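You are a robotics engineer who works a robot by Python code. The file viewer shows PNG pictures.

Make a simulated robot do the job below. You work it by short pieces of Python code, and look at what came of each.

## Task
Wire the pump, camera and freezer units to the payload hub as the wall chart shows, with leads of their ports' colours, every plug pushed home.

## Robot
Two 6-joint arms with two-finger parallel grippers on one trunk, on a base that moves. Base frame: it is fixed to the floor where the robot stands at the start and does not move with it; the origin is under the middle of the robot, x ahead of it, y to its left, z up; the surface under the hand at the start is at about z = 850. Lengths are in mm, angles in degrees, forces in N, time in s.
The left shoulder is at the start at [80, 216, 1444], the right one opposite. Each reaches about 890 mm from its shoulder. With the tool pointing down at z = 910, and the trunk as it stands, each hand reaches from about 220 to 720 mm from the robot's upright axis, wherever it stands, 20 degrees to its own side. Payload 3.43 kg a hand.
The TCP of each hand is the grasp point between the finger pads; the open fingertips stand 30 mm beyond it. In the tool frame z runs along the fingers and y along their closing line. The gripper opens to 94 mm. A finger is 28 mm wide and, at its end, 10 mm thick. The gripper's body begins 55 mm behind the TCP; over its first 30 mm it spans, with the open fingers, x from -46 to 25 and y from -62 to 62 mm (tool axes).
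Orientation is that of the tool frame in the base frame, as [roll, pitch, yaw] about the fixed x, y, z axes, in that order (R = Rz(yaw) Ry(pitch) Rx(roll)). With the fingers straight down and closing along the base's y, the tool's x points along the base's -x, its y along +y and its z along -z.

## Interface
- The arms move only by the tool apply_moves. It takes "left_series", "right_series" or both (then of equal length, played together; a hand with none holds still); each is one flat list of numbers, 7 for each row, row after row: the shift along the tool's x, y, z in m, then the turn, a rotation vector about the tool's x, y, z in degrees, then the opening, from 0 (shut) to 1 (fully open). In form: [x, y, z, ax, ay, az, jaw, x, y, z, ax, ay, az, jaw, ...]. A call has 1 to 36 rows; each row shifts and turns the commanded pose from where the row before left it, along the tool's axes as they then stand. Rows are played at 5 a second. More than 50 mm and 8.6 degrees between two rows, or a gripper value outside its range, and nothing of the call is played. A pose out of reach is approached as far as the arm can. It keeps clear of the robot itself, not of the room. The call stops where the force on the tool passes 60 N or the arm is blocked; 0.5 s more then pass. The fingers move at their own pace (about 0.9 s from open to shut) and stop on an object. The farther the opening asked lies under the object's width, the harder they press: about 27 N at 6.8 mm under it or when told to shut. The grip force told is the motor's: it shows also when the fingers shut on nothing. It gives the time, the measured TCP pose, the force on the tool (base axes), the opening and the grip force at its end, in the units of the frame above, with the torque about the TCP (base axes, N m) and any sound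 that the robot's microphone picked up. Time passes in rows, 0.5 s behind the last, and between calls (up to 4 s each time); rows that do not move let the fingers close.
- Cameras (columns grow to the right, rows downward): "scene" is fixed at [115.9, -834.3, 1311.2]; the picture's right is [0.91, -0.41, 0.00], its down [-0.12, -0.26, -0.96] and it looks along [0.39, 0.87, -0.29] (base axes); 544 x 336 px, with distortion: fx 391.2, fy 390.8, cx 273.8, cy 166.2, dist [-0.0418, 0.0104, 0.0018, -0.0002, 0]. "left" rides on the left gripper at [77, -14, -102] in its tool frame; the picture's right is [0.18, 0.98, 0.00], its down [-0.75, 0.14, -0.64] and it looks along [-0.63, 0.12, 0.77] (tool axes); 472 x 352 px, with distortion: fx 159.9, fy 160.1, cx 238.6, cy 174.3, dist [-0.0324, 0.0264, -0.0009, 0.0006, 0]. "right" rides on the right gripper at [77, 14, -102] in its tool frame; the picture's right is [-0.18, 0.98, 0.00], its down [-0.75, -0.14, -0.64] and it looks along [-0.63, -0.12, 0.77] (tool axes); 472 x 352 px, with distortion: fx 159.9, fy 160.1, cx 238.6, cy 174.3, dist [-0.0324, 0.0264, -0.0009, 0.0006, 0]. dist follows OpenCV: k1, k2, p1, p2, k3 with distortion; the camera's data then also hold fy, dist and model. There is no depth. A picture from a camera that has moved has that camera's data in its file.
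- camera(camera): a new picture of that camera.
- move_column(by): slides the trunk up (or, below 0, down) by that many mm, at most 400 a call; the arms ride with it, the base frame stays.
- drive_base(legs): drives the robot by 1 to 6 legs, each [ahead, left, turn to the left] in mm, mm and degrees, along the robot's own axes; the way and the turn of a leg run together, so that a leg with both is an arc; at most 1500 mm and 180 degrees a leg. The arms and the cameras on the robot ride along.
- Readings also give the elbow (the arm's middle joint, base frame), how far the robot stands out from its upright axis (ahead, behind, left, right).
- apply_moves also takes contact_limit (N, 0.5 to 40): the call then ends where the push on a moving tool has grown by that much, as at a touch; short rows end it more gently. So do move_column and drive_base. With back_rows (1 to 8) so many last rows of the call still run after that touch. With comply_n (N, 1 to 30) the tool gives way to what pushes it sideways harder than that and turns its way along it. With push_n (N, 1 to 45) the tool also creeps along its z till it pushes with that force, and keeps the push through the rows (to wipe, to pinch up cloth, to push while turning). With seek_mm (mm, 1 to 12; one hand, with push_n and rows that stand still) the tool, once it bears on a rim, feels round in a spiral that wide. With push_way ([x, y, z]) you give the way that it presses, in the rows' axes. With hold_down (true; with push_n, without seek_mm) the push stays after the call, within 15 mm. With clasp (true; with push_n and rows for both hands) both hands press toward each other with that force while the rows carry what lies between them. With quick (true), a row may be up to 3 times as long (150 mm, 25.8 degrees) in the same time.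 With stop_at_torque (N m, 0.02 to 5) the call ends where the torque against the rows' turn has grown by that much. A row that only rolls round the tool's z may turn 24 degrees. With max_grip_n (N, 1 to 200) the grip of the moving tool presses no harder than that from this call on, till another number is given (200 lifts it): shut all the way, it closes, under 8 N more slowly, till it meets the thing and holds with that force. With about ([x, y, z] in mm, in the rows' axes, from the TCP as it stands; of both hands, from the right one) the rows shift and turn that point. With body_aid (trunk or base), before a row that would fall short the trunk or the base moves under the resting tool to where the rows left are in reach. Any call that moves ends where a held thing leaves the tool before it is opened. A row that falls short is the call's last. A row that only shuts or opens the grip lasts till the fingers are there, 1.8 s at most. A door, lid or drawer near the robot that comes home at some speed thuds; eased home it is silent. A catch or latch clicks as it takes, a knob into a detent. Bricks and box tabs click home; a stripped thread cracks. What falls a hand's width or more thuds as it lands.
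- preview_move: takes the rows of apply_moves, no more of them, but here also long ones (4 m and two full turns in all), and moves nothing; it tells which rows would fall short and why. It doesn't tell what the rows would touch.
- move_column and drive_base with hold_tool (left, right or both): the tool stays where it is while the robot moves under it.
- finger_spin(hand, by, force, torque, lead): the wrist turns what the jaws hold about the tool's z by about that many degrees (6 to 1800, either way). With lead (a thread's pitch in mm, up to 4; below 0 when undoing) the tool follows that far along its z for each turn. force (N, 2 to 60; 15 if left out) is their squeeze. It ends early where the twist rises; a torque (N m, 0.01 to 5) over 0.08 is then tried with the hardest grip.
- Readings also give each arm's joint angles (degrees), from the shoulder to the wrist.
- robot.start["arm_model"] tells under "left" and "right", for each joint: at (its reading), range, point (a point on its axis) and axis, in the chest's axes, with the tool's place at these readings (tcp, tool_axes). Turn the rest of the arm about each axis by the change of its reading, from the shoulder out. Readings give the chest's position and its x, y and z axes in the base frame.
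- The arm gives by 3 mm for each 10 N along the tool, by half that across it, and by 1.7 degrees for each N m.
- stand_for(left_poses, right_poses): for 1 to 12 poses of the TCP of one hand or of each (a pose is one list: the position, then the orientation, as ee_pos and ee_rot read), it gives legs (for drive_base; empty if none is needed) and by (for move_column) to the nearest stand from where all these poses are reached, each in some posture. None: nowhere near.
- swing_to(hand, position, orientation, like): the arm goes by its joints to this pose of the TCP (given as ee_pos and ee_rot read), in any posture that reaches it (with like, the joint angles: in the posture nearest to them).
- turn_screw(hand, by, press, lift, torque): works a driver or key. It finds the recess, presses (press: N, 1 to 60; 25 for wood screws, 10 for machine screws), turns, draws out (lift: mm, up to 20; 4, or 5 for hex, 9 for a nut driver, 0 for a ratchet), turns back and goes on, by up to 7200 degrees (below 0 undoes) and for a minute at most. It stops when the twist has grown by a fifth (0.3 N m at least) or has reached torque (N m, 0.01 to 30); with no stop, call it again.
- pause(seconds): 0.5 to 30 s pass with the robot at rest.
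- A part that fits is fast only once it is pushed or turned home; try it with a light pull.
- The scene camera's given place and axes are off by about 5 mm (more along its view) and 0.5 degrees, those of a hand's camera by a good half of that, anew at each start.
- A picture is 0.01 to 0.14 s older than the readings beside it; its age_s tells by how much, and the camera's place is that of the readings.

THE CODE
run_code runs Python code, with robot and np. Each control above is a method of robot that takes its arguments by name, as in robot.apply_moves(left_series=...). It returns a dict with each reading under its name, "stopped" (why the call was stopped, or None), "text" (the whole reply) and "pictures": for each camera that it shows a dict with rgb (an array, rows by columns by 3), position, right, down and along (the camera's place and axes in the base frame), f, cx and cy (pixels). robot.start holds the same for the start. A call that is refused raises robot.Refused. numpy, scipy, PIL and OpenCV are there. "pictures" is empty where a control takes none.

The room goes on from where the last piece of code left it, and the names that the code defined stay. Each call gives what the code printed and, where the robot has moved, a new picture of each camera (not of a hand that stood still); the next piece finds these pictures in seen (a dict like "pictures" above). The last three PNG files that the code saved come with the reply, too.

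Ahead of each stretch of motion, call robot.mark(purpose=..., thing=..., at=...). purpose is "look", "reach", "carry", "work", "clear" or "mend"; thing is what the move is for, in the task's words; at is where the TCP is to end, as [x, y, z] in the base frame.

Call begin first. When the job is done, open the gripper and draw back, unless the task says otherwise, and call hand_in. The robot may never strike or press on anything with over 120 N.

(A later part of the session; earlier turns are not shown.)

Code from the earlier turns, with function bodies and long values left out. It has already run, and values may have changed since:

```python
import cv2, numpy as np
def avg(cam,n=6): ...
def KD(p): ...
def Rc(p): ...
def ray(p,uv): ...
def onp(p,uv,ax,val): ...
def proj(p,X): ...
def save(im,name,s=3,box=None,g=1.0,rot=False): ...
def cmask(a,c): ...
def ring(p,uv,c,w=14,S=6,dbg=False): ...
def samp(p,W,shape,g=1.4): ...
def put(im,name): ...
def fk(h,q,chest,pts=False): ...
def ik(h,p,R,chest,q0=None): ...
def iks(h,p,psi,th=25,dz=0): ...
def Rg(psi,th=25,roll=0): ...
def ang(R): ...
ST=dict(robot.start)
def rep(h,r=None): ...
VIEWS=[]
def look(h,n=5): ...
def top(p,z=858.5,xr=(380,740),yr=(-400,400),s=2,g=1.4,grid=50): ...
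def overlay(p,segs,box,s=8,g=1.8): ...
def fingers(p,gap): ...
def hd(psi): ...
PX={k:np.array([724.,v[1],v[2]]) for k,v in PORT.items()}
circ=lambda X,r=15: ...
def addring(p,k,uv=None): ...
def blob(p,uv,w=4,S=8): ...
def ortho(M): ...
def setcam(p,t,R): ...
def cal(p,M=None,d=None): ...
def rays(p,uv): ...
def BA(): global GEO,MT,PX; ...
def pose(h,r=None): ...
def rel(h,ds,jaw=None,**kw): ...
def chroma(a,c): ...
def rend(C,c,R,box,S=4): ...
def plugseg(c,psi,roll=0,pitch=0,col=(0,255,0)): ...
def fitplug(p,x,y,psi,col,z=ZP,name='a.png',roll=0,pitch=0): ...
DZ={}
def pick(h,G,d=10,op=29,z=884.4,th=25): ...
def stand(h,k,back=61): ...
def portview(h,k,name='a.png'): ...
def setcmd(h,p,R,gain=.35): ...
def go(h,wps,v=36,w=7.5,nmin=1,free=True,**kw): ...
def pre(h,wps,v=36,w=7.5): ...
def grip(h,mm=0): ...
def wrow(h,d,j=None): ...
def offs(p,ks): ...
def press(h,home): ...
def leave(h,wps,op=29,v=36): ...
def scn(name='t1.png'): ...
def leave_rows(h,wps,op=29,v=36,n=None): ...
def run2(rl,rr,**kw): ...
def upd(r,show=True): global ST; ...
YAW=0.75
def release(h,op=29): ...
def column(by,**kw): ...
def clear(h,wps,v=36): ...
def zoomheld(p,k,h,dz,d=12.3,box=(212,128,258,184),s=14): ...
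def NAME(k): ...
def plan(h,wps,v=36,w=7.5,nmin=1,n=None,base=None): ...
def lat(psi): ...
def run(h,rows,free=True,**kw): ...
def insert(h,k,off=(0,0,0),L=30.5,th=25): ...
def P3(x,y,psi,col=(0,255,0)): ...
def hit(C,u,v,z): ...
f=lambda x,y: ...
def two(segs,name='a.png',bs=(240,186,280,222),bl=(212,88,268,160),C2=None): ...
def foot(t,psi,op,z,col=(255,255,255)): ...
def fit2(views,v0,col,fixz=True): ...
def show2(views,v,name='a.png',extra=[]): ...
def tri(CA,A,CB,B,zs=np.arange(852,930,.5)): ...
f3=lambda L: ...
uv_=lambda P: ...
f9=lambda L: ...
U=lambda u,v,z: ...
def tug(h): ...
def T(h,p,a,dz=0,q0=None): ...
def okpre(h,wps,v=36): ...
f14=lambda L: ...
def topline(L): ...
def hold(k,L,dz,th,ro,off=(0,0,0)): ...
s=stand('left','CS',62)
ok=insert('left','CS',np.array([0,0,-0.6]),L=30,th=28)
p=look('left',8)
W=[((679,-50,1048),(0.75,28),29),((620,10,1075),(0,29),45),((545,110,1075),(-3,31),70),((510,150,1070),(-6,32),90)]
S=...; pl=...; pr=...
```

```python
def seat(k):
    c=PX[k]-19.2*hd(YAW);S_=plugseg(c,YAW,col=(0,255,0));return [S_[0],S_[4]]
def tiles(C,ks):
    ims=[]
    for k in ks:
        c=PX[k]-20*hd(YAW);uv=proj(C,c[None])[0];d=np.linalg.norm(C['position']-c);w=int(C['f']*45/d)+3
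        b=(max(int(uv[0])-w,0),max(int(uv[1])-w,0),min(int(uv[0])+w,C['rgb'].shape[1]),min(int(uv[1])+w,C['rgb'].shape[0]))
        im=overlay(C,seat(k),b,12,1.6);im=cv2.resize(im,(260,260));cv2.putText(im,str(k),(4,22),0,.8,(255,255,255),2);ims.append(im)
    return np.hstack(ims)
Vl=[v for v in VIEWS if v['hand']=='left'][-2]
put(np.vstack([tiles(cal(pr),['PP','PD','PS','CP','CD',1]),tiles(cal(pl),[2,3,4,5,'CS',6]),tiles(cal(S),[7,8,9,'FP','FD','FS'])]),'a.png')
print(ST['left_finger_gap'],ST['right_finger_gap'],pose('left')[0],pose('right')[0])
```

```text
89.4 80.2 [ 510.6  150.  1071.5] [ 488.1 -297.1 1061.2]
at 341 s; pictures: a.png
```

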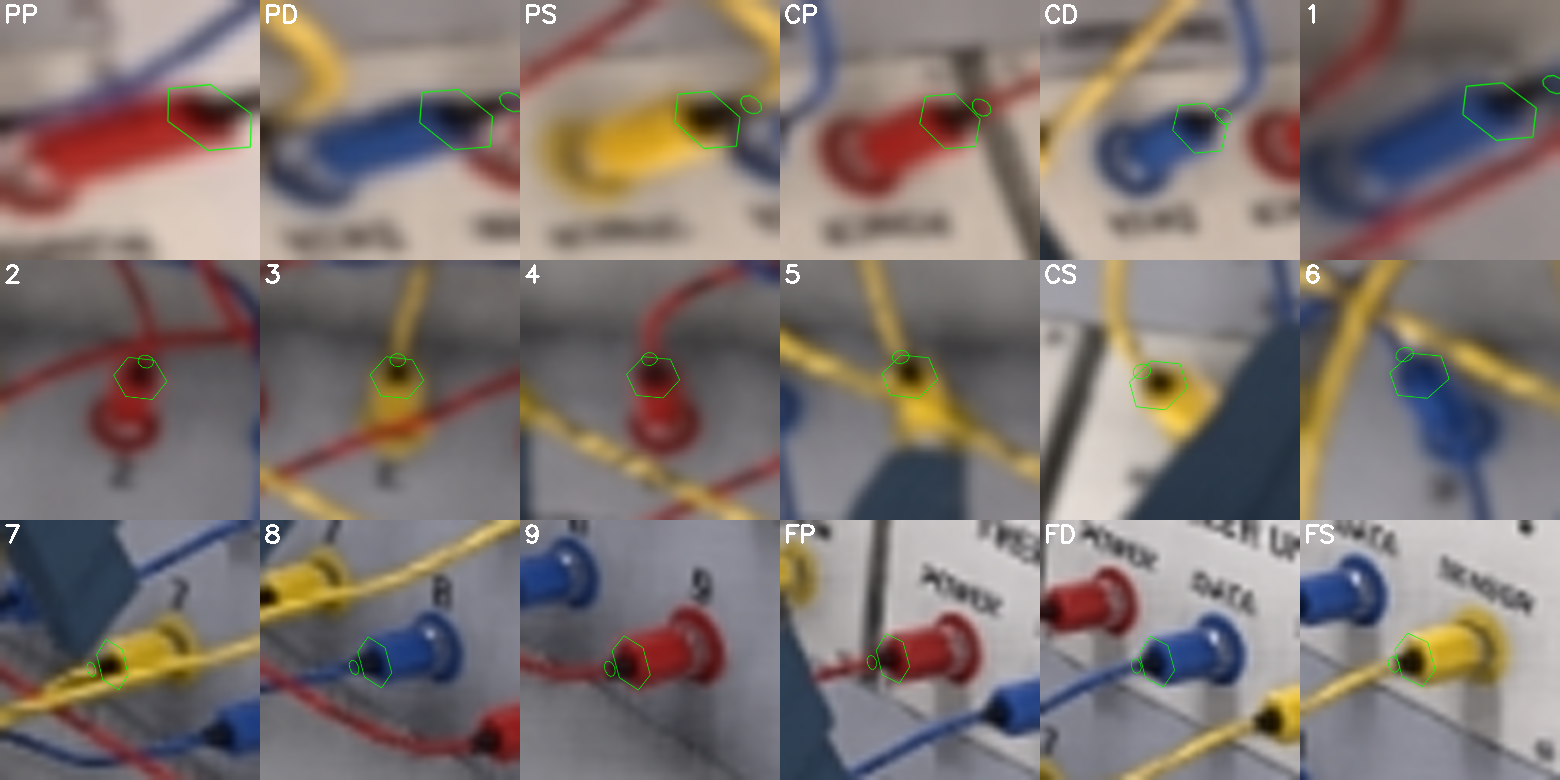

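Request:
hand_in()

```text
Handed in.
```

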